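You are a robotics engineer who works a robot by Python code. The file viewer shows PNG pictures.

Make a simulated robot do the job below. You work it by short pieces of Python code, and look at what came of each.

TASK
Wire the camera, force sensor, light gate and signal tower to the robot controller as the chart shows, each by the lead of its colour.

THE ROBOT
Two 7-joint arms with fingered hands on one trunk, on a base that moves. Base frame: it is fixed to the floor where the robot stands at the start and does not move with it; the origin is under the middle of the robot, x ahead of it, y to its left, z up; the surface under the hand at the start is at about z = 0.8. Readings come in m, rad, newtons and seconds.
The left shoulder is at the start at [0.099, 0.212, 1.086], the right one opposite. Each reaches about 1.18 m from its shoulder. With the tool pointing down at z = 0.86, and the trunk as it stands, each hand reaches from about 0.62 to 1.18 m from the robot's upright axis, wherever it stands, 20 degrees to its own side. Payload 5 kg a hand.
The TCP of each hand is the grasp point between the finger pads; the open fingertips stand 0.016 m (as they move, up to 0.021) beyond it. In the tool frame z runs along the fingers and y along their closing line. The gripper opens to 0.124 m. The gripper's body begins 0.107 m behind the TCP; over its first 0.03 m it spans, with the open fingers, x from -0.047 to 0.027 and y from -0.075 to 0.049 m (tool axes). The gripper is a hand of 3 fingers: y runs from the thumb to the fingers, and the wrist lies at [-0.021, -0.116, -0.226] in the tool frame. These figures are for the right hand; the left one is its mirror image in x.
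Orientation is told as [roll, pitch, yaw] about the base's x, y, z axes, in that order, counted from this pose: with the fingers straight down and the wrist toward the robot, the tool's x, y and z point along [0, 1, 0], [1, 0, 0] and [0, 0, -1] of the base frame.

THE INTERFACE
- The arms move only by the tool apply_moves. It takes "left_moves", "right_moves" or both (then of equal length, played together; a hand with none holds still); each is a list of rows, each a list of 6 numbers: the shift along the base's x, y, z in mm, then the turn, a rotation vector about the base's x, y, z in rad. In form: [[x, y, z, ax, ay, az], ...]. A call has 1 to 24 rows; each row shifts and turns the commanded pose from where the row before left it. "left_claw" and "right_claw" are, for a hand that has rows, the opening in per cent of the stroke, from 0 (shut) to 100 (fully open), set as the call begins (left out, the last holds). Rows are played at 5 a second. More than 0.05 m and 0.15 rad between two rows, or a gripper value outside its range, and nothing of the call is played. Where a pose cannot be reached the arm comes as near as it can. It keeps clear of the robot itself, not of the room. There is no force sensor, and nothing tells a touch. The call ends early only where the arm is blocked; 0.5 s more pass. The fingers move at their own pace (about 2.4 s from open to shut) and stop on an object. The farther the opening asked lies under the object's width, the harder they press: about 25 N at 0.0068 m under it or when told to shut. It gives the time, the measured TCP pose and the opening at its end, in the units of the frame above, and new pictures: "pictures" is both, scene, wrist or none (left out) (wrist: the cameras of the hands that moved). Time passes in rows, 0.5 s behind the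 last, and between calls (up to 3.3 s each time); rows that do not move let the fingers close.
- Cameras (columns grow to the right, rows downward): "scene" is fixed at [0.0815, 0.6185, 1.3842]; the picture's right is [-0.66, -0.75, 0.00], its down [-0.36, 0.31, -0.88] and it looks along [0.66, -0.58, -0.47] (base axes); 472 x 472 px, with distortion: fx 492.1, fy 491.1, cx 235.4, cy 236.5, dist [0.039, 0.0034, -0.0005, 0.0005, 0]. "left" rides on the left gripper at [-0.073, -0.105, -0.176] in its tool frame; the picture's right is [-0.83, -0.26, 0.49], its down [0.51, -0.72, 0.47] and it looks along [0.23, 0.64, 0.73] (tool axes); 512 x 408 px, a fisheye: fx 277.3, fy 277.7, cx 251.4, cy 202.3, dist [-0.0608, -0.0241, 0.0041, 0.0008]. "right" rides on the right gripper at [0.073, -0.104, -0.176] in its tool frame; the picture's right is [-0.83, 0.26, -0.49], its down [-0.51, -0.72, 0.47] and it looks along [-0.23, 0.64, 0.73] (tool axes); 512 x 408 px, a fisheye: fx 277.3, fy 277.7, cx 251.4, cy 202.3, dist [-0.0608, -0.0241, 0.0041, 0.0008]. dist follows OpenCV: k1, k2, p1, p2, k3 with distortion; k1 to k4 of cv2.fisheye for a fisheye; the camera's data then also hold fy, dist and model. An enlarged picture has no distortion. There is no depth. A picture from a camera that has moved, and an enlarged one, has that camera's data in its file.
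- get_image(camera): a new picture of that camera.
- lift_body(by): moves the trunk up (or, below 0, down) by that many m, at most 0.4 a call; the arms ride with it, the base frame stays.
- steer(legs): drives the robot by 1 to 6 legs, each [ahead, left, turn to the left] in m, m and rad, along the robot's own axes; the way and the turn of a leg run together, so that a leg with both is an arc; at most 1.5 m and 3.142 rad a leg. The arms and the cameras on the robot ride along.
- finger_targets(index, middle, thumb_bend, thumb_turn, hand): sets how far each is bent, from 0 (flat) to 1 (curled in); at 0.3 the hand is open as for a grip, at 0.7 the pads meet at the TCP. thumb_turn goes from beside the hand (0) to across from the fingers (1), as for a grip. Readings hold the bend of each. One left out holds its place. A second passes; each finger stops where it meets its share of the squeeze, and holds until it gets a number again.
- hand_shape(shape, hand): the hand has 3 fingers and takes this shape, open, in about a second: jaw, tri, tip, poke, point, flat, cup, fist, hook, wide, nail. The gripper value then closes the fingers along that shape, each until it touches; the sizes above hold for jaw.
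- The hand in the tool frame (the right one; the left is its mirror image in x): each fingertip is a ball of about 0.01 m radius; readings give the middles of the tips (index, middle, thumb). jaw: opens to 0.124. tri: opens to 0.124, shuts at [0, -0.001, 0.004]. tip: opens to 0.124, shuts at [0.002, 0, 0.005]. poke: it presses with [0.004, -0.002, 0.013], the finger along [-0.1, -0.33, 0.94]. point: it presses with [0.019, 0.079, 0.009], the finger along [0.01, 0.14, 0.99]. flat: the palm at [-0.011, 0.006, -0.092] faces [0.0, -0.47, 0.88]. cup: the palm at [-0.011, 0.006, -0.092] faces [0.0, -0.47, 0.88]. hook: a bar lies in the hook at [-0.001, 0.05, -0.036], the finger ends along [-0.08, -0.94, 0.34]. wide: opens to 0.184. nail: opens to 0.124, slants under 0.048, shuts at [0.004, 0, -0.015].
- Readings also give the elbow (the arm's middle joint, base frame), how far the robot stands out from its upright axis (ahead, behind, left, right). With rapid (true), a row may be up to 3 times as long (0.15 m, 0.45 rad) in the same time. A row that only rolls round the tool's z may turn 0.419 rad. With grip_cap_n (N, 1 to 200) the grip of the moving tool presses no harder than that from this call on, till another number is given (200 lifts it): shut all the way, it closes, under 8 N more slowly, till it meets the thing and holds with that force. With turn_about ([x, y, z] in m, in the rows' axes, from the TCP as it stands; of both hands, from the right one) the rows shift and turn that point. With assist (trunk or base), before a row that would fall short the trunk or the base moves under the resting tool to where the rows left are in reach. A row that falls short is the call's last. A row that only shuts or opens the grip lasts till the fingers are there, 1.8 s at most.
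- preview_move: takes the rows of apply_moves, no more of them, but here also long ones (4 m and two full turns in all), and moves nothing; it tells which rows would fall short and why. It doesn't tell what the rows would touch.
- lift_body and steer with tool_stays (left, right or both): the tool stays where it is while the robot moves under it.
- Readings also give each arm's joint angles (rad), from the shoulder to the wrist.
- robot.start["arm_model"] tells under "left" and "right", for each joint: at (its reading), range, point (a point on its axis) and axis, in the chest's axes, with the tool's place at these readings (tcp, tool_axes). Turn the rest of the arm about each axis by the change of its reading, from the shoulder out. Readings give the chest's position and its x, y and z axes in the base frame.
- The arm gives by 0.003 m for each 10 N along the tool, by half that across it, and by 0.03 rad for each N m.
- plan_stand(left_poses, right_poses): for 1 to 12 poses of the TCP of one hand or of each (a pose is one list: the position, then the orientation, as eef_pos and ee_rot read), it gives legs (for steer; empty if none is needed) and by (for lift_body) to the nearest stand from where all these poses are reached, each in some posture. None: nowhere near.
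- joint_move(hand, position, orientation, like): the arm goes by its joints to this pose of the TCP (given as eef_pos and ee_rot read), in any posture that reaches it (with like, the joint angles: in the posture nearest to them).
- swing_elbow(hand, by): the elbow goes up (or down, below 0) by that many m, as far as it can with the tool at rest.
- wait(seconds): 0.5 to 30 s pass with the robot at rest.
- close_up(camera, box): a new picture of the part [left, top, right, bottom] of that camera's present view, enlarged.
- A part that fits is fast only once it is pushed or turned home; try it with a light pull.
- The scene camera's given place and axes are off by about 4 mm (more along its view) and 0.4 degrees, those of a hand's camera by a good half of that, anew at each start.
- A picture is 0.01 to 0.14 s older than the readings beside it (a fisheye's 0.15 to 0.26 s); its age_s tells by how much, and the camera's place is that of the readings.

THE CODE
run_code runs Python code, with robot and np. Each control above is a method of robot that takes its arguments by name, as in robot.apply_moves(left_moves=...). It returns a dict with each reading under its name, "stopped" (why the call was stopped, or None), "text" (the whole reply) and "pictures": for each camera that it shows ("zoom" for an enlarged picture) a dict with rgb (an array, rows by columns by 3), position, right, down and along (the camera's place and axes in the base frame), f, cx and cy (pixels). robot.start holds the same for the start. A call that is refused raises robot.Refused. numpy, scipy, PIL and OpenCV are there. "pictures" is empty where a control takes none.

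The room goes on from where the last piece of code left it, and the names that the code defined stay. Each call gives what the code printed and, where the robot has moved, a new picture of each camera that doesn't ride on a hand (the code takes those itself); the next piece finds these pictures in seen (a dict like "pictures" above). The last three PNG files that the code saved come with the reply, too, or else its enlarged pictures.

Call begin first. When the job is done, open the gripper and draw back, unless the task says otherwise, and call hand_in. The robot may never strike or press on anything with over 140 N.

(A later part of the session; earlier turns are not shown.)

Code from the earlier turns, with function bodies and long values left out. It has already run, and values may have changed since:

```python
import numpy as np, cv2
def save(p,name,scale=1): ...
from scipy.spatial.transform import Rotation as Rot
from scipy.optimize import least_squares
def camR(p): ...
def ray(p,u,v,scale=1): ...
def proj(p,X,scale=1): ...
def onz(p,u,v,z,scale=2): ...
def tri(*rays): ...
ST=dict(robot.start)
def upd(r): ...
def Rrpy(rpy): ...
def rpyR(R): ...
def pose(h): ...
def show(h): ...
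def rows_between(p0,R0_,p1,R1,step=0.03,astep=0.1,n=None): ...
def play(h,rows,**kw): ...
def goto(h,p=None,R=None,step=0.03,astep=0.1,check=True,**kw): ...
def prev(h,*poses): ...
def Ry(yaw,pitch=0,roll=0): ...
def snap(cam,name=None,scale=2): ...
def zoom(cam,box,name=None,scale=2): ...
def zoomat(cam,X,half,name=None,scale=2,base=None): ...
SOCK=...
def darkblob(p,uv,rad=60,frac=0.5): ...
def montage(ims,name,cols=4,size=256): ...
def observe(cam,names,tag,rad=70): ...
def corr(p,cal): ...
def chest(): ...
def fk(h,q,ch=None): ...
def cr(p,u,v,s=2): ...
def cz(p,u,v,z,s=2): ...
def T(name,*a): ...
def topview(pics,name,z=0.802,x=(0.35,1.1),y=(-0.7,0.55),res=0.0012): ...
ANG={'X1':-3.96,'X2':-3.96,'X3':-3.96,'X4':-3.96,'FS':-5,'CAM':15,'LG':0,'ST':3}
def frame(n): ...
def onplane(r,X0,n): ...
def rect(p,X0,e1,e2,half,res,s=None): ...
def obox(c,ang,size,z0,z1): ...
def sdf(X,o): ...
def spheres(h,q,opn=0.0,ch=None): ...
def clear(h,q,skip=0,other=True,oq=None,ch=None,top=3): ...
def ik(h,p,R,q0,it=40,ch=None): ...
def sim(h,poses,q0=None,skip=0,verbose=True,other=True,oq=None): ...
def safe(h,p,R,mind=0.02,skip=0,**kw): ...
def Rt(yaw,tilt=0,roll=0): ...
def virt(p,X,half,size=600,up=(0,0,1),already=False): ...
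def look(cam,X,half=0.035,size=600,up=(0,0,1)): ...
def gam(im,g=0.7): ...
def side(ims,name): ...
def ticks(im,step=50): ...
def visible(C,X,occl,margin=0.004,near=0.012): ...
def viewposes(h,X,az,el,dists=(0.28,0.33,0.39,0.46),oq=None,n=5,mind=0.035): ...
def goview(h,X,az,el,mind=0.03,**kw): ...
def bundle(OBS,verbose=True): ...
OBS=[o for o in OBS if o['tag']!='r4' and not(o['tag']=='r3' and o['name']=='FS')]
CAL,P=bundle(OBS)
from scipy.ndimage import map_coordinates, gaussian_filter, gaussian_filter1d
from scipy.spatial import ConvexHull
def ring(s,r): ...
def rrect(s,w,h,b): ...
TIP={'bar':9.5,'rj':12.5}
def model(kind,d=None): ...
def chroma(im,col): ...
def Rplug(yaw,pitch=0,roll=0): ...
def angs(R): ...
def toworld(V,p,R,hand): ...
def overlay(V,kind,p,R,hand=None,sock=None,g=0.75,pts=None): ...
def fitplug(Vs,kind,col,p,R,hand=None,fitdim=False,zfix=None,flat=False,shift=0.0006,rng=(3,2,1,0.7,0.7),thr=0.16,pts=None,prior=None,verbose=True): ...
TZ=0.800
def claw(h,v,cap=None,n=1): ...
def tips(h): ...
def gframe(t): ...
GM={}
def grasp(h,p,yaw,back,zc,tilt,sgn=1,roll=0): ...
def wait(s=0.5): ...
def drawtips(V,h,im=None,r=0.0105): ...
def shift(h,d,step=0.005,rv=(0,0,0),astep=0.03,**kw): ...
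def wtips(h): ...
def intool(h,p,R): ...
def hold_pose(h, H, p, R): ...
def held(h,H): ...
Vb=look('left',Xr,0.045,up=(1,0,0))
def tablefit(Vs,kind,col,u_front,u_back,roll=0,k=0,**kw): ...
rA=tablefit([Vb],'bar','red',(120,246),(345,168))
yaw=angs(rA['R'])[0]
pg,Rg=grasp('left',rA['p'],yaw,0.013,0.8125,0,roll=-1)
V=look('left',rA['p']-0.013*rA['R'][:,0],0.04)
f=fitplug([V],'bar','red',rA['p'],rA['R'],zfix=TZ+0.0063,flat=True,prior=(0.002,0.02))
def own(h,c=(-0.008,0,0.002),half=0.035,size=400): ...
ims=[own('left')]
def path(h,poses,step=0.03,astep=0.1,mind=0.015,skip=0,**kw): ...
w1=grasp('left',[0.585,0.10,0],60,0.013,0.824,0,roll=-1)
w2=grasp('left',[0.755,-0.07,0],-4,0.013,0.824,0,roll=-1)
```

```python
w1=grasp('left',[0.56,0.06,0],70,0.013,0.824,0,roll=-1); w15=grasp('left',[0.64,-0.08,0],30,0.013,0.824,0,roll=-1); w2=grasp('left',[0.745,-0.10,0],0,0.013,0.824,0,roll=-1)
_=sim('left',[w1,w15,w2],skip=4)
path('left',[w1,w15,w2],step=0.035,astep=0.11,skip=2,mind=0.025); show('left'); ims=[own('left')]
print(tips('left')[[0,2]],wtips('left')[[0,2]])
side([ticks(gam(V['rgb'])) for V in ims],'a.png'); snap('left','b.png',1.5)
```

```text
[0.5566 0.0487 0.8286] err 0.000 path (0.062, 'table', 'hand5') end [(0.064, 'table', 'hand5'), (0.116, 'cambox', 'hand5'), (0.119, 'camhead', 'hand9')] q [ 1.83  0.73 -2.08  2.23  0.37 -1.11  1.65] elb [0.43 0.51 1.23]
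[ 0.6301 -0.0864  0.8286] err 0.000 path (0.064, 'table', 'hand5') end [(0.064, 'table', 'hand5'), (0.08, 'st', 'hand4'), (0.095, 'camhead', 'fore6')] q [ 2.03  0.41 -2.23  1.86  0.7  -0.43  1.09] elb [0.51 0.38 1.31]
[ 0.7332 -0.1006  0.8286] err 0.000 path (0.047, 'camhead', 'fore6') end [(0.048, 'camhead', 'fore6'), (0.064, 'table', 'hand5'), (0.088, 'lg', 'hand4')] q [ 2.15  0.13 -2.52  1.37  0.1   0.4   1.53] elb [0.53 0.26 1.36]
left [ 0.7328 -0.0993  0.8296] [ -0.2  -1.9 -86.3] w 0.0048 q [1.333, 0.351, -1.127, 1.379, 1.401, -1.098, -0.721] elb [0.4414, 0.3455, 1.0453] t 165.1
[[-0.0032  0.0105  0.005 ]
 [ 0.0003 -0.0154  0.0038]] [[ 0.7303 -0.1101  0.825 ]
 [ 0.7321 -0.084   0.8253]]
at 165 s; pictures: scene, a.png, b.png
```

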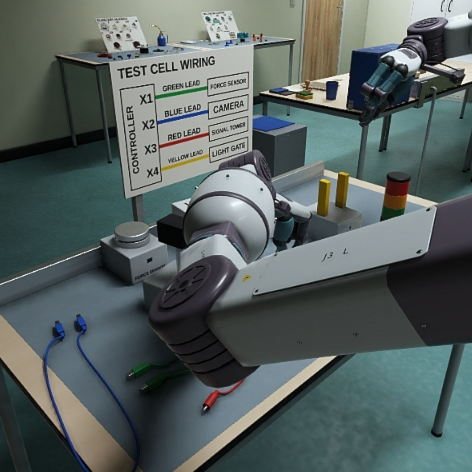

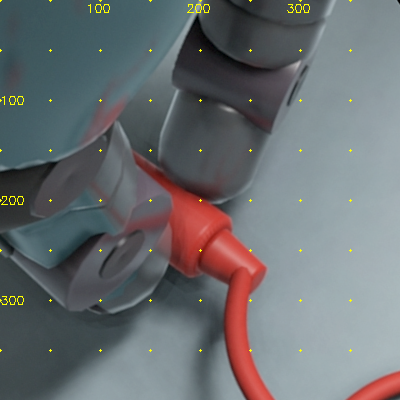

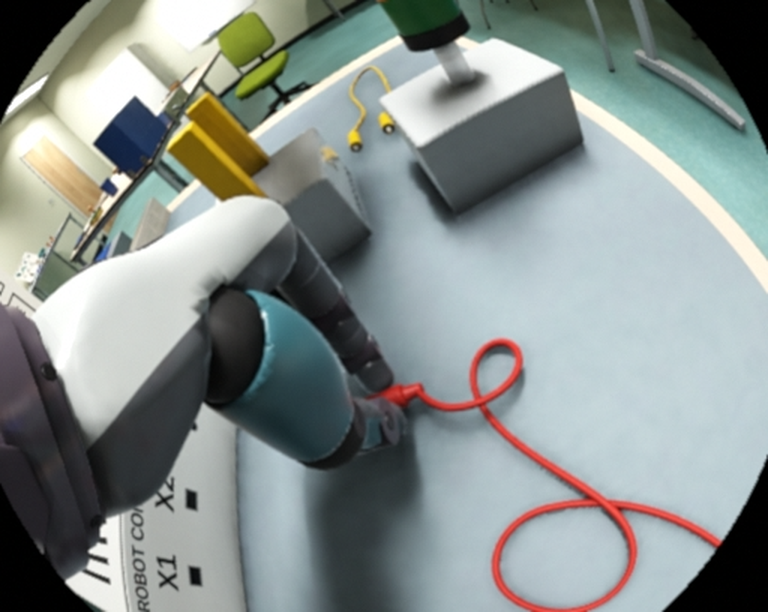

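```python
print(clear('left',ST['left_joint angles'],2))
upd(robot.swing_elbow(hand='left',by=0.13)); show('left'); print(clear('left',ST['left_joint angles'],2))
shift('left',[0,0,-0.0105]); claw('left',20); wait(0.5); shift('left',[0,0,0.04],step=0.01); show('left')
ims=observe('scene',['CAM','FS','X1'],'chk',40)
for o in OBS[-3:]:
    if o['tag']=='chk': print(o['name'],tri(cr(o['p'],*o['uv'],1),(np.array(SOCK[o['name']]),np.array([0,0,1.])))[1], proj(corr(o['p'],CAL),SOCK[o['name']])-o['uv'])
OBS=[o for o in OBS if o['tag']!='chk']
montage(ims,'a.png',3,200)
```

```text
[(-0.007, 'camhead', 'fore5'), (0.035, 'table', 'hand2'), (0.067, 'campost', 'fore6')]
left [ 0.7324 -0.0995  0.8295] [ -0.1  -1.7 -86.1] w 0.0047 q [1.703, 0.401, -1.723, 1.381, 1.843, -0.723, -0.738] elb [0.4946, 0.3635, 1.1779] t 166.8
[(0.018, 'camhead', 'fore6'), (0.035, 'table', 'hand2'), (0.077, 'campost', 'fore6')]
shift [  0.    0.  -10.5] got [  0.3  -0.6 -10.9] at [ 0.7327 -0.1001  0.8186] w 0.0047
shift [ 0.  0. 40.] got [ 0.3  0.4 40.8] at [ 0.733  -0.0997  0.8595] w 0.0231
left [ 0.733  -0.0997  0.8595] [  0.1  -1.9 -86.5] w 0.0231 q [1.73, 0.414, -1.705, 1.408, 1.847, -0.752, -0.721] elb [0.4967, 0.3724, 1.1971] t 171.9
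at 172 s; pictures: scene, a.png
```

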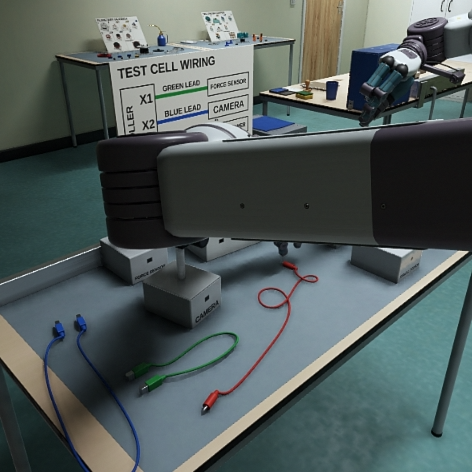

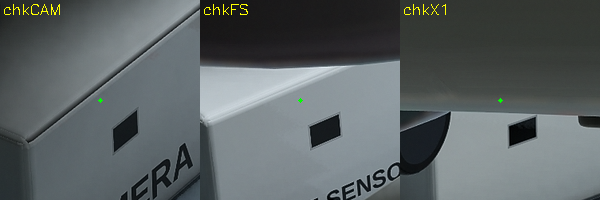

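```python
def sockoutline(n):
    F=frame(n); X=np.array(SOCK[n])
    if n in('X1','X2','FS','CAM'): loc=np.array([[0,6.45,4.6],[0,-6.45,4.6],[0,-6.45,-4.6],[0,6.45,-4.6]])
    else: loc=ring(0,3.2)
    return X+loc@F.T/1000
def drawsock(V,n,im=None):
    im=gam(V['rgb']).copy() if im is None else im
    cv2.polylines(im,[np.round(proj(V,sockoutline(n))*16).astype(np.int32)],True,(255,128,0),1,cv2.LINE_AA,4); return im
def checksocks(cam,names,size=240):
    ims=[]
    for n in names:
        V=look(cam,SOCK[n],0.02,size); b=darkblob(V,(size/2,size/2),int(size*0.4))
        print(n,None if b is None else ((b[1]-(size-1)/2)*40/size).round(2),end='; '); ims.append(drawsock(V,n))
    print(); return ims
side(checksocks('scene',['CAM','FS','X1','ST']),'a.png')
```

```text
CAM [0.18 0.13]; FS [0.08 0.08]; X1 [0.07 0.07]; ST None;
at 172 s; pictures: a.png
```

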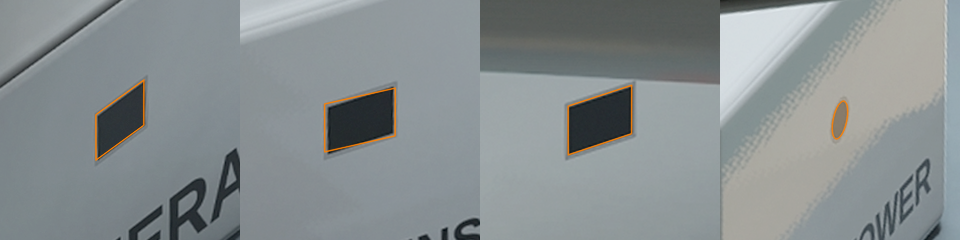

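```python
def findplug(V,kind,col,p0,yaw,roll=0,**kw):
    z=TZ+{'bar':0.0063,'rj':0.0073 if abs(roll)>45 else 0.00575}[kind]; p0=np.array([p0[0],p0[1],z])
    return fitplug(V,kind,col,p0,Rplug(yaw,0,roll),zfix=z,flat=True,rng=(4,3,2,1,0.7,0.7),**kw)
upd(robot.hand_shape(shape='nail',hand='left')); claw('left',20,cap=200)
Xr=[0.735,-0.10,0.806]
goview('right',Xr,200,20,dists=(0.28,0.33,0.39))
Vs=[look('right',Xr,0.04),look('scene',Xr,0.04),look('left',Xr,0.04)]
side([ticks(gam(V['rgb'])) for V in Vs],'a.png')
```

```text
view D 0.28 clear [(0.039, 'st', 'hand13'), (0.039, 'tower', 'fore6')]
right [ 0.6404 -0.0374  0.8975] [-71.1  10.7 106.2] w 0.0074 q [1.855, 0.843, -2.213, 2.135, -0.679, -0.508, 0.496] elb [0.3907, -0.5502, 1.2502] t 179.2
at 179 s; pictures: scene, a.png
```

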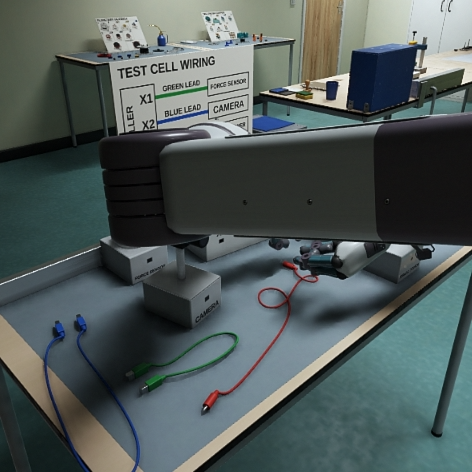

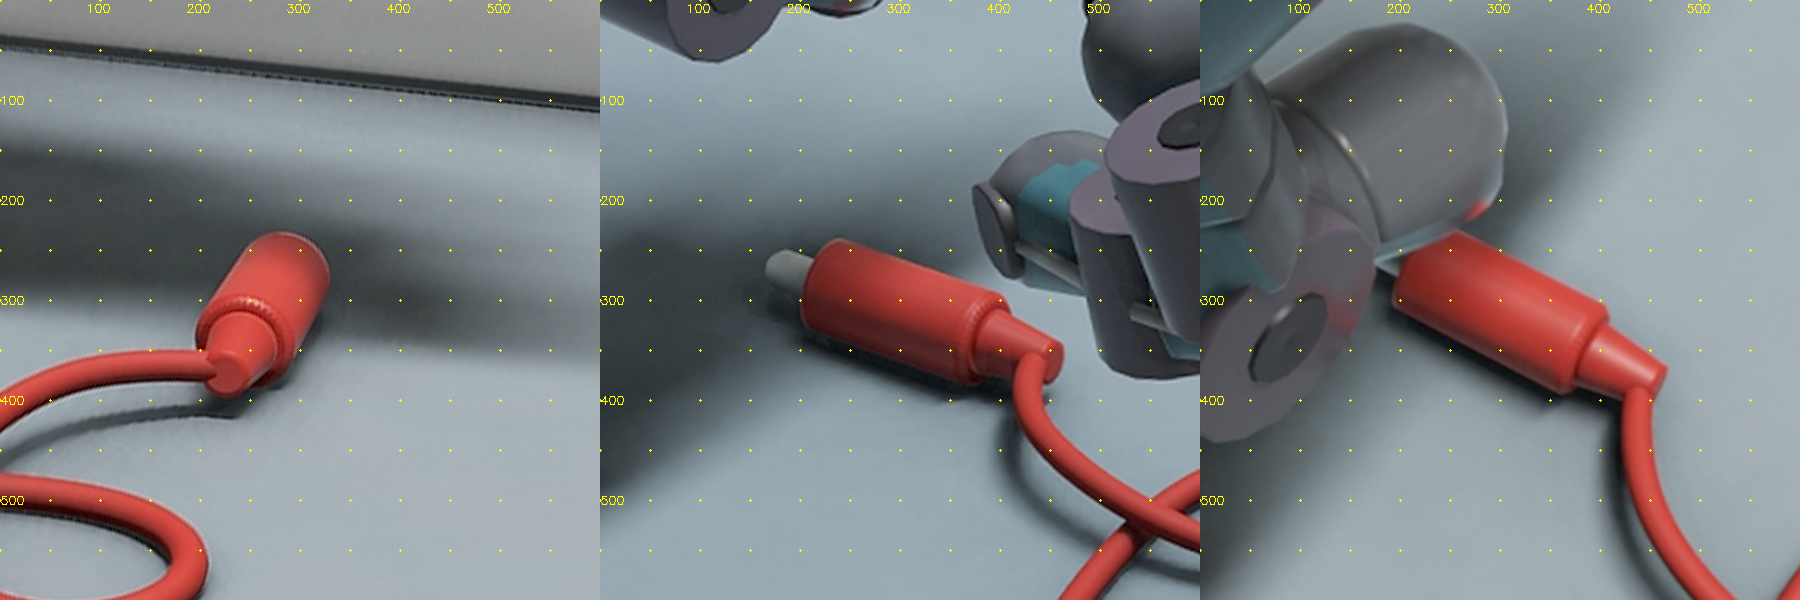

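```python
rA=tablefit(Vs,'bar','red',(205,278),(452,362),k=1); yaw=angs(rA['R'])[0]
GTIP=GM['left']
GN=gframe(np.array([[-0.0058,0.016,-0.0152],[0,0,0],[-0.003,-0.0172,-0.0165]]))
GM['left']=GN
pg,Rg=grasp('left',rA['p'],yaw,0.015,0.8115,0)
safe('left',pg+[0,0,0.015],Rg,skip=4,mind=0.015); wait(); print(wtips('left')[[0,2]]); print(clear('left',ST['left_joint angles'],4))
shift('left',[0,0,-0.0155]); print(wtips('left')[[0,2]])
Xc=rA['p']-0.015*rA['R'][:,0]+[0,0,0.008]
Vv=[look('right',Xc,0.035)]
claw('left',0,cap=5,n=8); wait(1); print(ST['left_gripper_width'],tips('left')[[0,2]],wtips('left')[[0,2]]); Vv.append(look('right',Xc,0.035))
shift('left',[0,0,0.012],step=0.008); print(tips('left')[[0,2]]); Vv.append(look('right',Xc+[0,0,0.012],0.035))
side([ticks(gam(V['rgb'],0.6)) for V in Vv],'a.png')
```

```text
fit [ 0.7422 -0.0938  0.8065] [ 8.4 -0.1 -0.1] n [83, 117, 122] med 0.13 offs [[1.2, 0.3], [-0.3, -1.5], [-1.5, -4.7]] 
NOT MOVED (np.float64(2.0233758730219915e-05), (0.003, 'camhead', 'fore6'), [(0.003, 'camhead', 'fore6'), (0.034, 'righthand5', 'hand13'), (0.046, 'table', 'hand5')]) [ 1.7   0.41 -1.79  1.41  1.72 -0.59 -0.5 ]
Traceback (most recent call last):
  File "code40", line 6, in <module>
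    safe('left',pg+[0,0,0.015],Rg,skip=4,mind=0.015); wait(); print(wtips('left')[[0,2]]); print(clear('left',ST['left_joint angles'],4))
    ~~~~^^^^^^^^^^^^^^^^^^^^^^^^^^^^^^^^^^^^^^^^^^^^
  File "code16", line 6, in safe
    print('NOT MOVED',res[0],q.round(2)); raise RuntimeError('unsafe')
                                          ^^^^^^^^^^^^^^^^^^^^^^^^^^^^
RuntimeError: unsafe
at 179 s; pictures: none, as the robot has not moved
```

```python
f=fitplug(Vs[:2],'bar','red',rA['p'],rA['R'])
f2=fitplug(Vs[2:],'bar','red',rA['p']+[0,-0.005,0],rA['R'],zfix=0.8063,flat=True,rng=(4,3,2,1,0.7))
side([overlay(V,'bar',f['p'],f['R']) for V in Vs],'a.png')
for h in('left','right'):
    p,R,_,_=fk(h,ST[h+'_joint angles']); print(h,p,pose(h)[0],Rot.from_matrix(R@pose(h)[1].T).as_rotvec())
print(ST['chest position'],ST['robot x, y, heading'])
L=snap('left'); t,Q=pose('left'); print(Q.T@(L['position']-t))
```

```text
fit [ 0.7418 -0.0949  0.8073] [ 8.2 -0.1 -0. ] n [83, 117] med 0.1 offs [[0.3, 0.8], [-1.3, -0.5]] 
fit [ 0.7426 -0.0916  0.8064] [ 8.8 -0.  -0.3] n [122] med 0.18 offs [[0.1, -6.0]] 
left [ 0.7322 -0.101   0.8596] [ 0.7314 -0.1001  0.8585] [-0.0011  0.0016 -0.0021]
right [ 0.639  -0.0368  0.8969] [ 0.6404 -0.0374  0.8975] [-0.0008  0.0019  0.001 ]
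[0.0346, 0.0001, 1.3092] [0.0012, 0.0012, 0.003]
[-0.071  -0.1046 -0.1764]
at 179 s; pictures: a.png
```

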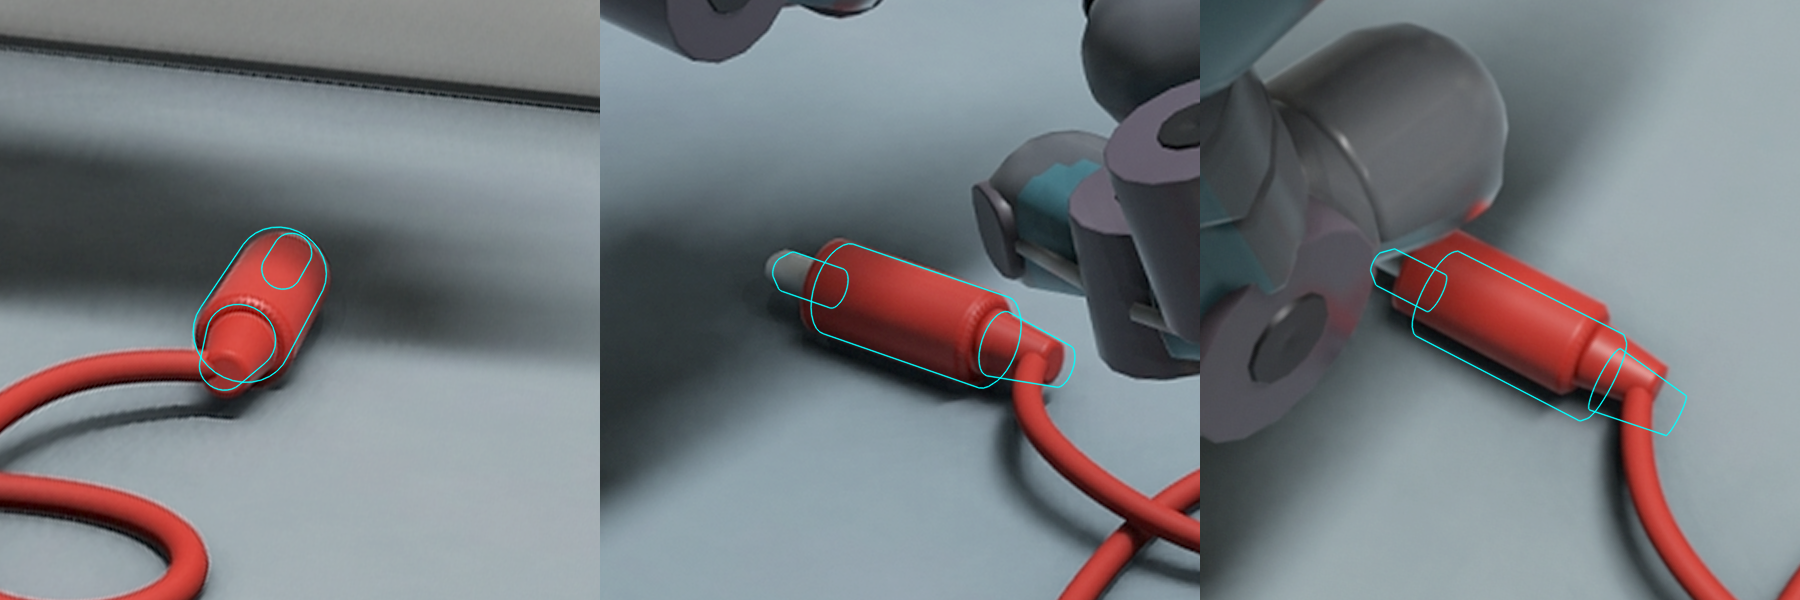

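```python
def fitplug(Vs,kind,col,p,R,hand=None,zfix=None,flat=False,shift=0.0008,rng=(3,2,1,0.7,0.7),thr=0.16,pts=None,prior=None,verbose=True,occ=(),bias=None):
    p=np.array(p,float); R=np.array(R); offs=np.zeros((len(Vs),2)); parts=model(kind)
    Cs=[chroma(V['rgb'],col) for V in Vs]; pI,RI=p.copy(),R.copy()
    for rg in rng:
        data=[]
        for k,(V,C) in enumerate(zip(Vs,Cs)):
            pw,Rw=toworld(V,p,R,hand); ppm=V['f']/np.linalg.norm(pw-V['position'])/1000
            uvs=[proj(V,pw+pt@Rw.T)+offs[k]*ppm for pt in parts]; hs=[ConvexHull(u) for u in uvs]; rec=[]
            OC=[]
            for h in occ:
                t,Q=V['poses'][h]; tp=V.get('tips',{}).get(h,tips(h))
                for i,hg in ((0,[0,0.013,-0.018]),(2,[0,-0.012,-0.026])):
                    for a in (0,0.5,1): OC.append((t+Q@(tp[i]+a*np.array(hg)),0.0112+0.004*a))
            for j in (0,1):
                vs=hs[j].vertices; uv=uvs[j]; acc=0
                for a,b in zip(vs,np.roll(vs,-1)):
                    e=uv[b]-uv[a]; L=np.linalg.norm(e); n=np.array([e[1],-e[0]])/max(L,1e-9)
                    while acc<L:
                        t=acc/L; acc+=0.7*ppm; x=uv[a]+t*e
                        if (hs[1-j].equations@np.r_[x,1]).max()<0.4*ppm: continue
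                        if (hs[2].equations@np.r_[x,1]).max()<0 and (Rw[:,0]@(V['position']-pw))>0: continue
                        if OC:
                            X=pw+Rw@(parts[j][a]*(1-t)+parts[j][b]*t); dv=V['position']-X; dv/=np.linalg.norm(dv)
                            if any(np.linalg.norm((c-X)-dv*max(0,(c-X)@dv))<r for c,r in OC): continue
                        s=np.arange(-rg*ppm-3,rg*ppm+3,0.5); q=x+s[:,None]*n
                        if q.min()<1 or q.max()>C.shape[0]-2: continue
                        pr=map_coordinates(C,q[:,::-1].T,order=1); g=-gaussian_filter1d(pr,2,order=1); i=g.argmax()
                        if i<3 or i>len(s)-4: continue
                        hi,lo=pr[:i].max(),pr[i:].min()
                        if hi-lo<thr or lo>0.45*hi: continue
                        rec.append((j,a,b,t,n[0],n[1],q[i,0],q[i,1]))
                    acc-=L
            data.append((np.array(rec).reshape(-1,8),ppm))
        nv=len(Vs); fs=max(1.5,rg*2.5)
        def un(x): return p+x[:3]/1000,R@Rot.from_rotvec(x[3:6]/50).as_matrix(),offs+x[6:6+2*nv].reshape(-1,2),x[6+2*nv:]
        def f(x,raw=False):
            pp,RR,oo,bs=un(x); r=[]
            for k,(V,(rec,ppm)) in enumerate(zip(Vs,data)):
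                pw,Rw=toworld(V,pp,RR,hand)
                for j in (0,1):
                    m=rec[rec[:,0]==j]
                    if len(m)==0: continue
                    uv=proj(V,pw+parts[j]@Rw.T)+oo[k]*ppm
                    xx=uv[m[:,1].astype(int)]*(1-m[:,3:4])+uv[m[:,2].astype(int)]*m[:,3:4]
                    r+=list((((xx-m[:,6:8])*m[:,4:6]).sum(1)/ppm+bs[k])/0.15)
            r=np.array(r)
            if raw: return r*0.15
            r=list(0.5*np.sign(r)*fs*np.sqrt(np.log1p((r/fs)**2)))
            for (k,loc,u) in (pts or []):
                pw,Rw=toworld(Vs[k],pp,RR,hand); ppm=data[k][1]; r+=list((proj(Vs[k],pw+Rw@np.array(loc)/1000)+oo[k]*ppm-u)/ppm/0.2)
            r+=list(oo.ravel()/(shift*1000))+list(bs/0.08)+list(x[:6]*0.02)
            if kind=='bar': r.append(x[3]*10)
            if zfix is not None: r.append((pp[2]-zfix)/0.0002)
            if flat: r.append(RR[2,0]/0.005)
            if prior is not None: r+=list((pp-pI)/np.array(prior[0]))+list(Rot.from_matrix(RR@RI.T).as_rotvec()/np.array(prior[1]))
            return np.array(r)
        s=least_squares(f,np.zeros(6+3*nv),max_nfev=25); med=np.median(np.abs(f(s.x,True))) if sum(len(a[0]) for a in data) else -1
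        p,R,offs,bs=un(s.x)
    if verbose: print('fit',p,angs(R) if hand is None else R[:,0],'n',[len(a[0]) for a in data],'med %.2f'%med,'offs',offs.round(1).tolist(),'bias',bs.round(2))
    ims=[]
    for k,V in enumerate(Vs):
        V2=dict(V); V2['cx']=V['cx']+offs[k,0]*data[k][1]; V2['cy']=V['cy']+offs[k,1]*data[k][1]
        ims.append(overlay(V2,kind,p,R,hand,pts=data[k][0][:,6:8]))
    return dict(p=p,R=R,ims=ims,offs=offs)
rA=fitplug(Vs,'bar','red',rA['p'],rA['R'],zfix=0.8063,flat=True,rng=(4,3,2,1,0.7))
GM['left']=GTIP; GM['right']=gframe(np.array([[0.0022,0.0158,0.0054],[0,0,0],[0.0002,-0.0175,0.0037]]))
ANG['FS']=4
def postures(h,p,R,skip=2,other=False):
    out=[]
    for q0 in ([1.3,0.5,-0.9,1.5,1.3,-1.2,0],[1.7,0.5,-1.6,1.5,1.5,-0.8,0],[2.0,0.6,-2.0,1.5,1.2,-0.6,0],[1.6,0.7,-1.6,1.8,0,-1.5,2]):
        q,e=ik(h,p,R,q0,it=80)
        if e<0.002: out.append((clear(h,q,skip,other,top=2),q.round(2).tolist(),fk(h,q)[2][3].round(2).tolist()))
    return out
for n,tl in [('X1',20),('X2',20),('X3',20),('X4',20),('FS',5),('CAM',38),('LG',0),('ST',15)]:
    for h,sg in [('left',1),('right',-1)]:
        p,R=grasp(h,SOCK[n],ANG[n],0.017,0.849,tl,sg); o=postures(h,p,R)
        o=[a for a in o if abs(a[1][5])>0.35]
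        print(n,h,max(o,key=lambda a:a[0][0][0]+a[0][1][0]) if o else None)
p,R=grasp('right',rA['p'],8.4,0.017,0.813,17,-1)
for a in postures('right',p,R,4): print(a)
```

```text
fit [ 0.7449 -0.0957  0.8063] [ 7.9 -0.1 -0.1] n [83, 118, 122] med 0.08 offs [[-1.6, 0.9], [0.5, 0.0], [-0.4, -2.0]] bias [0.11 0.1  0.21]
X1 left ([(0.001, 'ctrl', 'hand5'), (0.007, 'camhead', 'hand13')], [1.74, 0.47, -1.77, 1.25, 2.03, -0.57, -1.25], [0.49, 0.4, 1.21])
X1 right ([(0.001, 'ctrl', 'hand5'), (0.046, 'tower', 'fore4')], [1.79, 0.51, -1.86, 1.32, 1.91, -0.45, -1.01], [0.48, -0.42, 1.23])
X2 left ([(0.001, 'ctrl', 'hand5'), (0.019, 'camhead', 'fore6')], [1.74, 0.39, -1.77, 1.23, 1.96, -0.55, -1.15], [0.5, 0.36, 1.21])
X2 right ([(0.001, 'ctrl', 'hand5'), (0.041, 'tower', 'fore5')], [1.78, 0.6, -1.85, 1.35, 1.98, -0.47, -1.12], [0.46, -0.45, 1.23])
X3 left ([(0.001, 'ctrl', 'hand5'), (0.036, 'camhead', 'fore5')], [1.74, 0.31, -1.78, 1.19, 1.9, -0.53, -1.07], [0.51, 0.32, 1.2])
X3 right ([(0.001, 'ctrl', 'hand5'), (0.022, 'lgp', 'hand11')], [1.79, 0.67, -1.86, 1.36, 2.09, -0.49, -1.25], [0.44, -0.48, 1.24])
X4 left ([(0.001, 'ctrl', 'hand5'), (0.023, 'lg', 'hand2')], [1.61, 0.23, -1.54, 1.14, 1.61, -0.66, -0.95], [0.5, 0.28, 1.15])
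X4 right ([(-0.007, 'lgp', 'hand11'), (0.001, 'ctrl', 'hand5')], [1.54, 0.76, -1.45, 1.36, 1.83, -0.7, -1.24], [0.4, -0.51, 1.16])
FS left ([(-0.001, 'fs', 'hand2'), (0.008, 'fsdisc', 'hand5')], [1.38, 0.44, -0.87, 0.93, 1.55, -1.25, -1.27], [0.44, 0.39, 1.09])
FS right ([(0.001, 'fs', 'hand2'), (0.01, 'fsdisc', 'hand5')], [1.51, -0.04, -0.98, 0.58, 1.47, -1.15, -1.26], [0.5, -0.16, 1.12])
CAM left ([(0.011, 'cambox', 'hand2'), (0.036, 'camhead', 'hand8')], [0.97, 0.92, -0.99, 2.01, 0.62, -0.67, -0.4], [0.25, 0.58, 1.06])
CAM right ([(0.011, 'cambox', 'hand2'), (0.021, 'tower', 'fore3')], [1.62, 0.49, -1.74, 1.75, 0.89, -0.39, -0.45], [0.47, -0.41, 1.16])
LG left ([(-0.001, 'lg', 'hand2'), (0.016, 'lgp', 'hand9')], [1.59, 0.09, -1.55, 1.22, 1.57, -0.81, -0.51], [0.5, 0.22, 1.14])
LG right ([(-0.001, 'lg', 'hand2'), (0.016, 'lgp', 'hand9')], [1.1, 0.87, -0.78, 1.47, 1.7, -1.32, -1.2], [0.29, -0.56, 1.08])
ST left ([(0.006, 'st', 'hand2'), (0.031, 'tower', 'hand5')], [1.18, 0.22, -1.32, 1.89, 0.63, -1.11, -0.04], [0.4, 0.28, 0.98])
ST right ([(0.006, 'st', 'hand2'), (0.031, 'tower', 'hand5')], [0.73, 1.28, -0.76, 2.09, 1.67, -0.79, -1.2], [0.13, -0.66, 1.16])
([(-0.059, 'tower', 'fore5'), (0.032, 'lgp', 'hand12')], [1.11, 0.67, -0.92, 1.58, 1.47, -1.03, -1.21], [0.34, -0.49, 1.03])
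([(-0.031, 'tower', 'fore6'), (0.032, 'lgp', 'hand12')], [1.5, 0.78, -1.51, 1.58, 1.79, -0.7, -1.24], [0.38, -0.52, 1.15])
([(-0.021, 'tower', 'fore6'), (0.032, 'lgp', 'hand12')], [1.74, 0.76, -1.86, 1.58, 2.05, -0.53, -1.35], [0.41, -0.52, 1.22])
([(-0.009, 'tower', 'hand13'), (0.032, 'lgp', 'hand12')], [2.06, 0.61, -2.38, 1.58, -0.25, 0.33, 1.2], [0.46, -0.46, 1.33])
at 179 s; pictures: none, as the robot has not moved
```

```python
upd(robot.hand_shape(shape='tip',hand='left')); claw('left',19)
safe('right',[0.55,-0.12,1.12],Rt(100,-20,45)); show('right')
upd(robot.swing_elbow(hand='left',by=0.05)); show('left')
yaw=7.9
pg,Rg=grasp('left',rA['p'],yaw,0.016,0.8132,15,roll=-1)
q,_=sim('left',[(pg+[0,0,0.025],Rg),(pg,Rg)],skip=4)
p,R=grasp('left',SOCK['X3'],-4,0.016,0.85,15)
_=sim('left',[(pg+[0,0,0.04],Rg),(p,R)],q0=q,skip=4)
```

```text
right [ 0.5502 -0.1204  1.1212] [-27.5 -41.5 119.2] w 0.0074 q [1.957, 1.199, -1.817, 1.993, -0.087, 0.885, 1.051] elb [0.2625, -0.6443, 1.2951] t 185.9
left [ 0.7318 -0.0998  0.8582] [  0.   -2.1 -86.6] w 0.0221 q [1.848, 0.38, -1.916, 1.396, 2.065, -0.625, -0.812] elb [0.5089, 0.3593, 1.2479] t 187.0
[ 0.7292 -0.0986  0.8429] err 0.000 path (0.047, 'camhead', 'fore6') end [(0.062, 'camhead', 'fore6'), (0.077, 'table', 'hand4'), (0.09, 'lg', 'hand4')] q [ 2.08  0.29 -2.33  1.62  1.07 -0.16  0.36] elb [0.52 0.32 1.35]
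[ 0.7292 -0.0986  0.8179] err 0.000 path (0.044, 'camhead', 'fore6') end [(0.044, 'camhead', 'fore6'), (0.051, 'table', 'hand4'), (0.088, 'lg', 'hand4')] q [ 2.03  0.29 -2.31  1.59  1.03 -0.17  0.36] elb [0.52 0.32 1.32]
[ 0.7292 -0.0986  0.8579] err 0.000 path (0.058, 'camhead', 'fore6') end [(0.074, 'camhead', 'fore6'), (0.092, 'table', 'hand4'), (0.095, 'lg', 'hand4')] q [ 2.12  0.28 -2.34  1.63  1.09 -0.15  0.36] elb [0.52 0.32 1.36]
[ 0.8469 -0.1209  0.8548] err 0.000 path (-0.003, 'ctrl', 'hand5') end [(-0.003, 'ctrl', 'hand5'), (0.076, 'lg', 'hand4'), (0.08, 'camhead', 'fore6')] q [ 2.09  0.05 -2.53  1.12  0.27  0.42  1.21] elb [0.53 0.22 1.34]
at 187 s; pictures: scene
```

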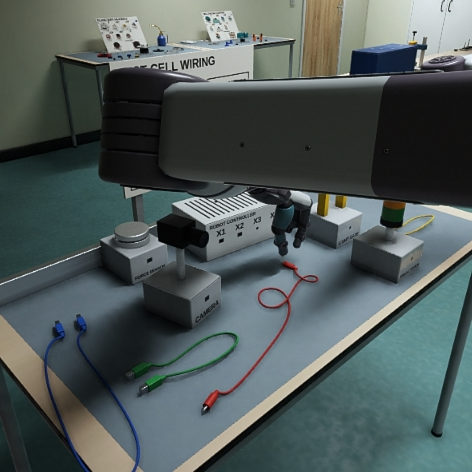

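```python
def seg(h,p,R,skip=2,mind=0.015,dl=0.06,da=0.3,step=0.02,astep=0.08,elb=None,**kw):
    p=np.array(p,float); p0,R0_=pose(h); rv=Rot.from_matrix(R@R0_.T).as_rotvec()
    n=max(1,int(np.ceil(max(np.linalg.norm(p-p0)/dl,np.linalg.norm(rv)/da)))); a,A=p0,R0_
    for i in range(1,n+1):
        b,B=p0+(p-p0)*i/n,Rot.from_rotvec(rv*i/n).as_matrix()@R0_
        q,res=sim(h,[(b,B)],skip=skip,verbose=False); c0=clear(h,ST[h+'_joint angles'],skip)[0][0]
        if res[0][0]>0.004 or res[0][1][0]<min(mind,c0-0.002):
            print('HALT at',i,n,res[0],q.round(2)); show(h); raise RuntimeError('unsafe')
        r=play(h,rows_between(a,A,b,B,step,astep),**kw); a,A=b,B
        if r.get('stopped'): print(r['text'][:300]); raise RuntimeError('stopped')
        if elb is not None and abs(ST[h+'_elbow'][2]-elb)>0.05: upd(robot.swing_elbow(hand=h,by=float(np.clip(elb-ST[h+'_elbow'][2],-0.1,0.1))))
    p1,R1=pose(h); e=np.linalg.norm(p1-p)
    if e>0.003: print('OFF by',((p1-p)*1000).round(1))
    show(h); print('  clear',clear(h,ST[h+'_joint angles'],skip,top=2))
seg('left',pg+[0,0,0.022],Rg,elb=1.23); wait()
Xc=rA['p']-0.016*rA['R'][:,0]+[0,0,0.012]
V1=look('scene',Xc,0.04); V2=look('left',Xc,0.04); V3=look('right',Xc,0.04)
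print(wtips('left')[[0,2]])
side([drawtips(V,'left',overlay(V,'bar',rA['p'],rA['R']),r=0.01) for V in (V1,V2,V3)],'a.png')
```

```text
left [ 0.7303 -0.0978  0.8415] [ 14.7  -2.4 -79.1] w 0.0221 q [1.824, 0.436, -1.943, 1.604, 1.227, -0.445, -0.086] elb [0.4982, 0.3839, 1.2373] t 189.8
  clear [(0.044, 'camhead', 'fore6'), (0.045, 'table', 'hand2')]
[[ 0.7342 -0.1185  0.8372]
 [ 0.7269 -0.0756  0.8363]]
at 190 s; pictures: scene, a.png
```

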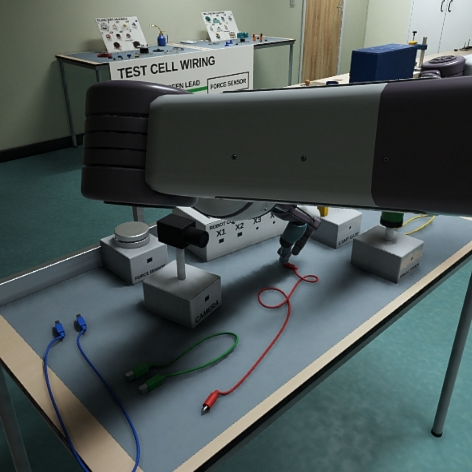

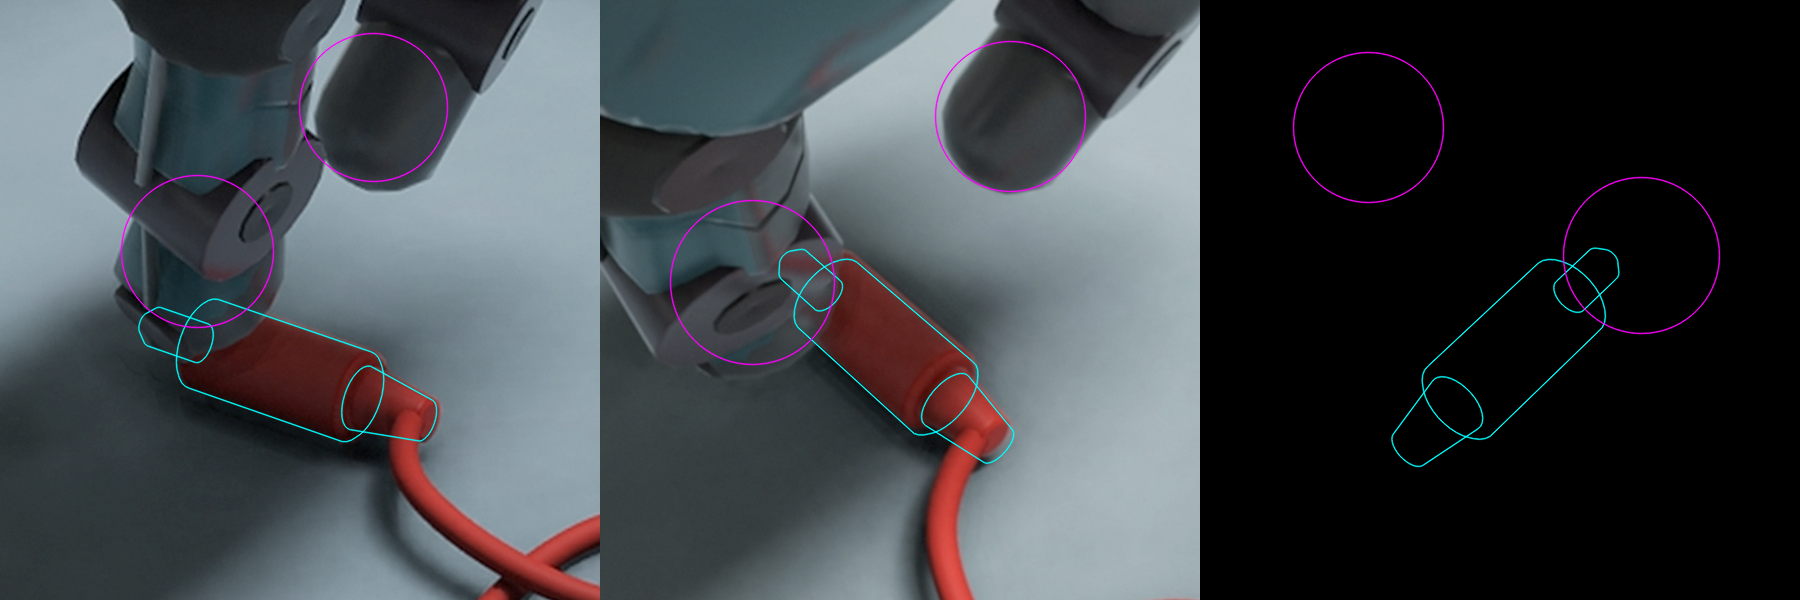

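```python
p,R=grasp('left',SOCK['X3'],-4,0.022,0.85,15)
qx,_=ik('left',p,R,ST['left_joint angles'])
print(visible(np.array(SOCK['X3'])+0.3*np.array([np.cos(np.radians(252))*0.82,np.sin(np.radians(252))*0.82,0.57]),np.array(SOCK['X3'])-[0.002,0,0],spheres('left',qx)[:2],near=0.04))
goview('right',SOCK['X3'],252,35,oq=qx,mind=0.04)
side(checksocks('right',['X2','X3','X4'],300),'a.png'); snap('right','b.png',1.5)
```

```text
0.0022026523410971777
view D 0.33 clear [(0.046, 'ctrl', 'hand1'), (0.058, 'lgp', 'hand13')]
right [ 0.9122 -0.2252  0.96  ] [-28.2 -20.9  95.2] w 0.0073 q [1.836, 0.724, -1.852, 1.031, -0.208, 0.864, 0.997] elb [0.431, -0.502, 1.2547] t 193.6
X2 [-0.8   0.58]; X3 [-0.87  0.43]; X4 [-0.91  0.32];
at 194 s; pictures: scene, a.png, b.png
```

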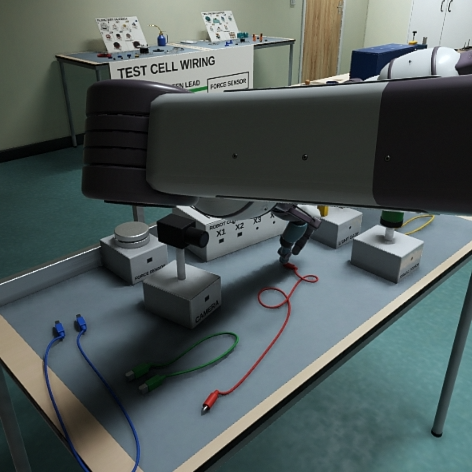

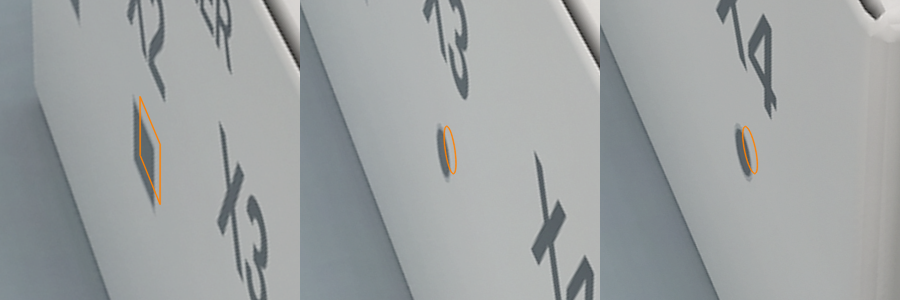

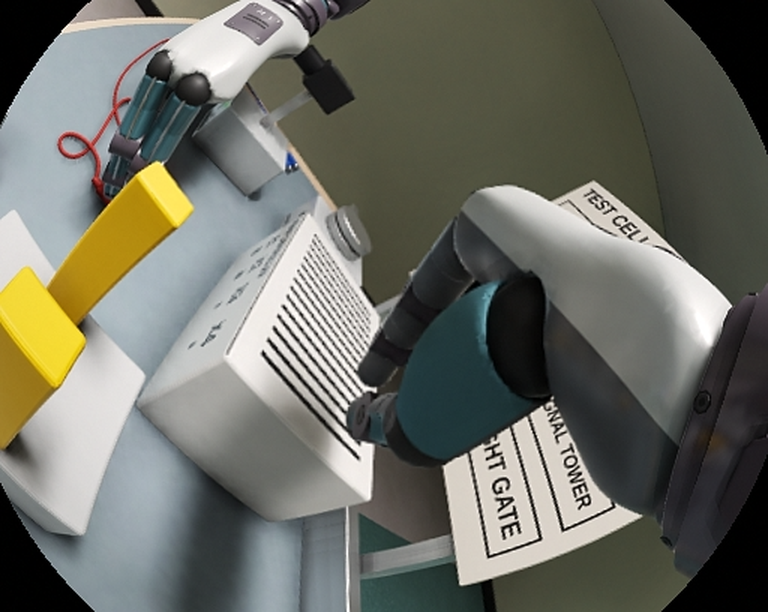

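```python
shift('left',[0,0,-0.0238]); print(wtips('left')[[0,2]])
claw('left',0,cap=3,n=6); wait(0.5); print(ST['left_gripper_width'],tips('left')[[0,2]],wtips('left')[[0,2]]); O=[own('left')]
H=intool('left',rA['p'],rA['R'])
shift('left',[0,0,0.012],step=0.006); O.append(own('left'))
side([ticks(gam(V['rgb'])) for V in O],'a.png')
```

```text
shift [  0.    0.  -23.8] got [  0.1  -1.  -21.8] at [ 0.7302 -0.0991  0.8182] w 0.0226
[[ 0.734  -0.1198  0.8137]
 [ 0.7279 -0.0767  0.8139]]
0.0051 [[-0.003   0.0123  0.0051]
 [ 0.001  -0.0146  0.0042]] [[ 0.7312 -0.1118  0.8126]
 [ 0.7297 -0.0846  0.8134]]
shift [ 0.  0. 12.] got [ 0.4  0.2 10.4] at [ 0.7308 -0.099   0.8282] w 0.0051
at 199 s; pictures: scene, a.png
```

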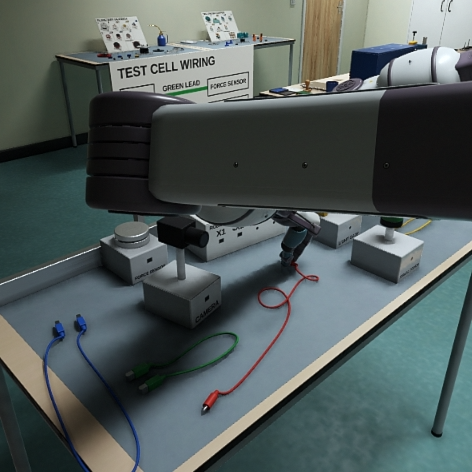

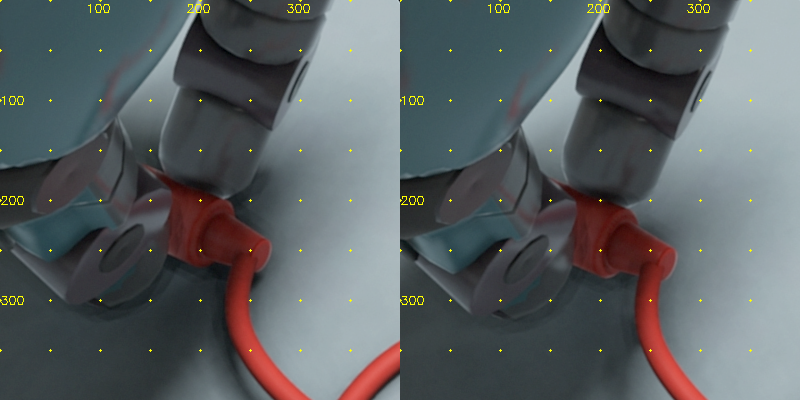

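```python
def target(n,gap,kind,dy=0,dz=0,roll=0):
    F=frame(n); return np.array(SOCK[n])+F@[-(gap+TIP[kind]/1000),dy,dz],Rplug(ANG[n],0,roll)
w=hold_pose('left',H,*target('X3',0.02,'bar'))
seg('left',*w,dl=0.2,skip=2,mind=0.008); 
def views(h,H,cams,c=-0.006,half=0.035):
    p,R=held(h,H); out=[]
    for cam in cams:
        V=look(cam,p+c*R[:,0],half); V['tips']={h:tips(h)}; out.append(V)
    return out
Vs=views('left',H,['right','scene','left'],c=0.0,half=0.04); p,R=held('left',H)
side([drawsock(V,'X3',overlay(V,'bar',p,R,g=0.6)) for V in Vs],'a.png')
```

```text
left [ 0.8185 -0.1192  0.8554] [ 15.1  -2.3 -90.9] w 0.0051 q [1.737, 0.319, -1.758, 1.236, 1.848, -0.607, -0.958] elb [0.5065, 0.3294, 1.2037] t 200.9
  clear [(0.022, 'ctrl', 'hand5'), (0.042, 'camhead', 'fore5')]
at 201 s; pictures: scene, a.png
```

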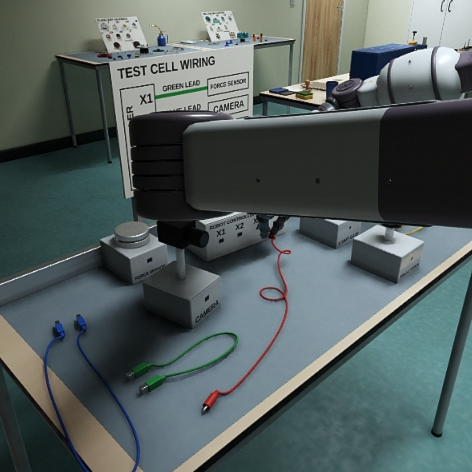

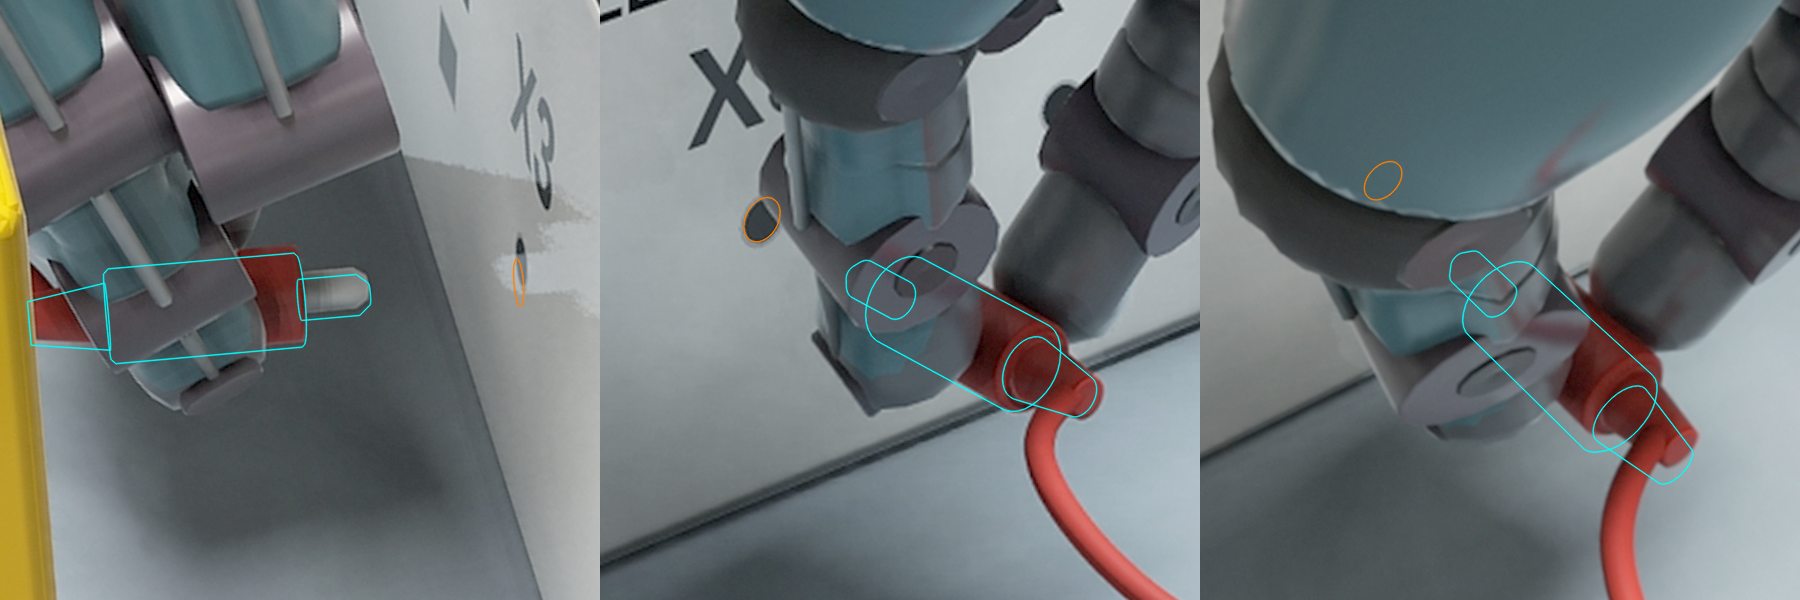

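```python
def regrot(V,X,uv):
    """turn the view so that X falls on pixel uv"""
    o,d=ray(V,*uv); e=np.array(X)-o; e/=np.linalg.norm(e); Q=Rot.align_vectors([e],[d])[0].as_matrix(); return Q
def turned(V,Q):
    W=dict(V)
    for k in('right','down','along'): W[k]=Q@V[k]
    return W
def sockreg(cam,names,size=300,half=0.015,show=None):
    qs=[]; ims=[]
    for n in names:
        V=look(cam,SOCK[n],half,size); b=darkblob(V,(size/2,size/2),int(size*0.48),frac=0.55)
        if b is None: print(n,'none'); ims.append(gam(V['rgb'])); continue
        Q=regrot(V,SOCK[n],b[1]); qs.append(Rot.from_matrix(Q).as_rotvec()); print(' reg',cam,n,((b[1]-(size-1)/2)*2000*half/size).round(2))
        ims.append(drawsock(turned(V,Q),n))
    if show is not None: show+=ims
    return Rot.from_rotvec(np.mean(qs,0)).as_matrix() if qs else np.eye(3)
sh=[]
Qr=sockreg('right',['X2','X4'],show=sh); Qs=sockreg('scene',['X2'],show=sh)
Ws=[turned(Vs[0],Qr),turned(Vs[1],Qs)]
print(proj(Ws[0],SOCK['X3']))
def report(f,n,kind):
    F=frame(n); tip=f['p']+f['R'][:,0]*TIP[kind]/1000; e=(tip-SOCK[n])@F*1000; a=angs(F.T@f['R'])
    print('tip rel socket [ahead,left,up] mm',e.round(2),'yaw,pitch,roll',a); return e,a
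f=fitplug(Ws,'bar','red',p+[0,0.001,0.0],R,shift=0.0002,occ=['left'],rng=(3,2,1.5,1,0.7),prior=(0.004,0.1))
e,a=report(f,'X3','bar')
side([drawsock(V,'X3',im) for V,im in zip(Ws,f['ims'])],'a.png'); side(sh,'b.png')
```

```text
reg right X2 [ 0.47 -2.6 ]
 reg right X4 [ 0.21 -3.06]
 reg scene X2 [0.16 0.13]
[522.2463 260.7665]
fit [ 0.8331 -0.1205  0.8432] [-4.7  0.4 -0. ] n [39, 47] med 0.11 offs [[-0.3, 0.4], [-0.3, -0.4]] bias [-0.14  0.01]
tip rel socket [ahead,left,up] mm [-20.47  -1.21  -1.17] yaw,pitch,roll [-0.7  0.4 -0. ]
at 201 s; pictures: a.png, b.png
```

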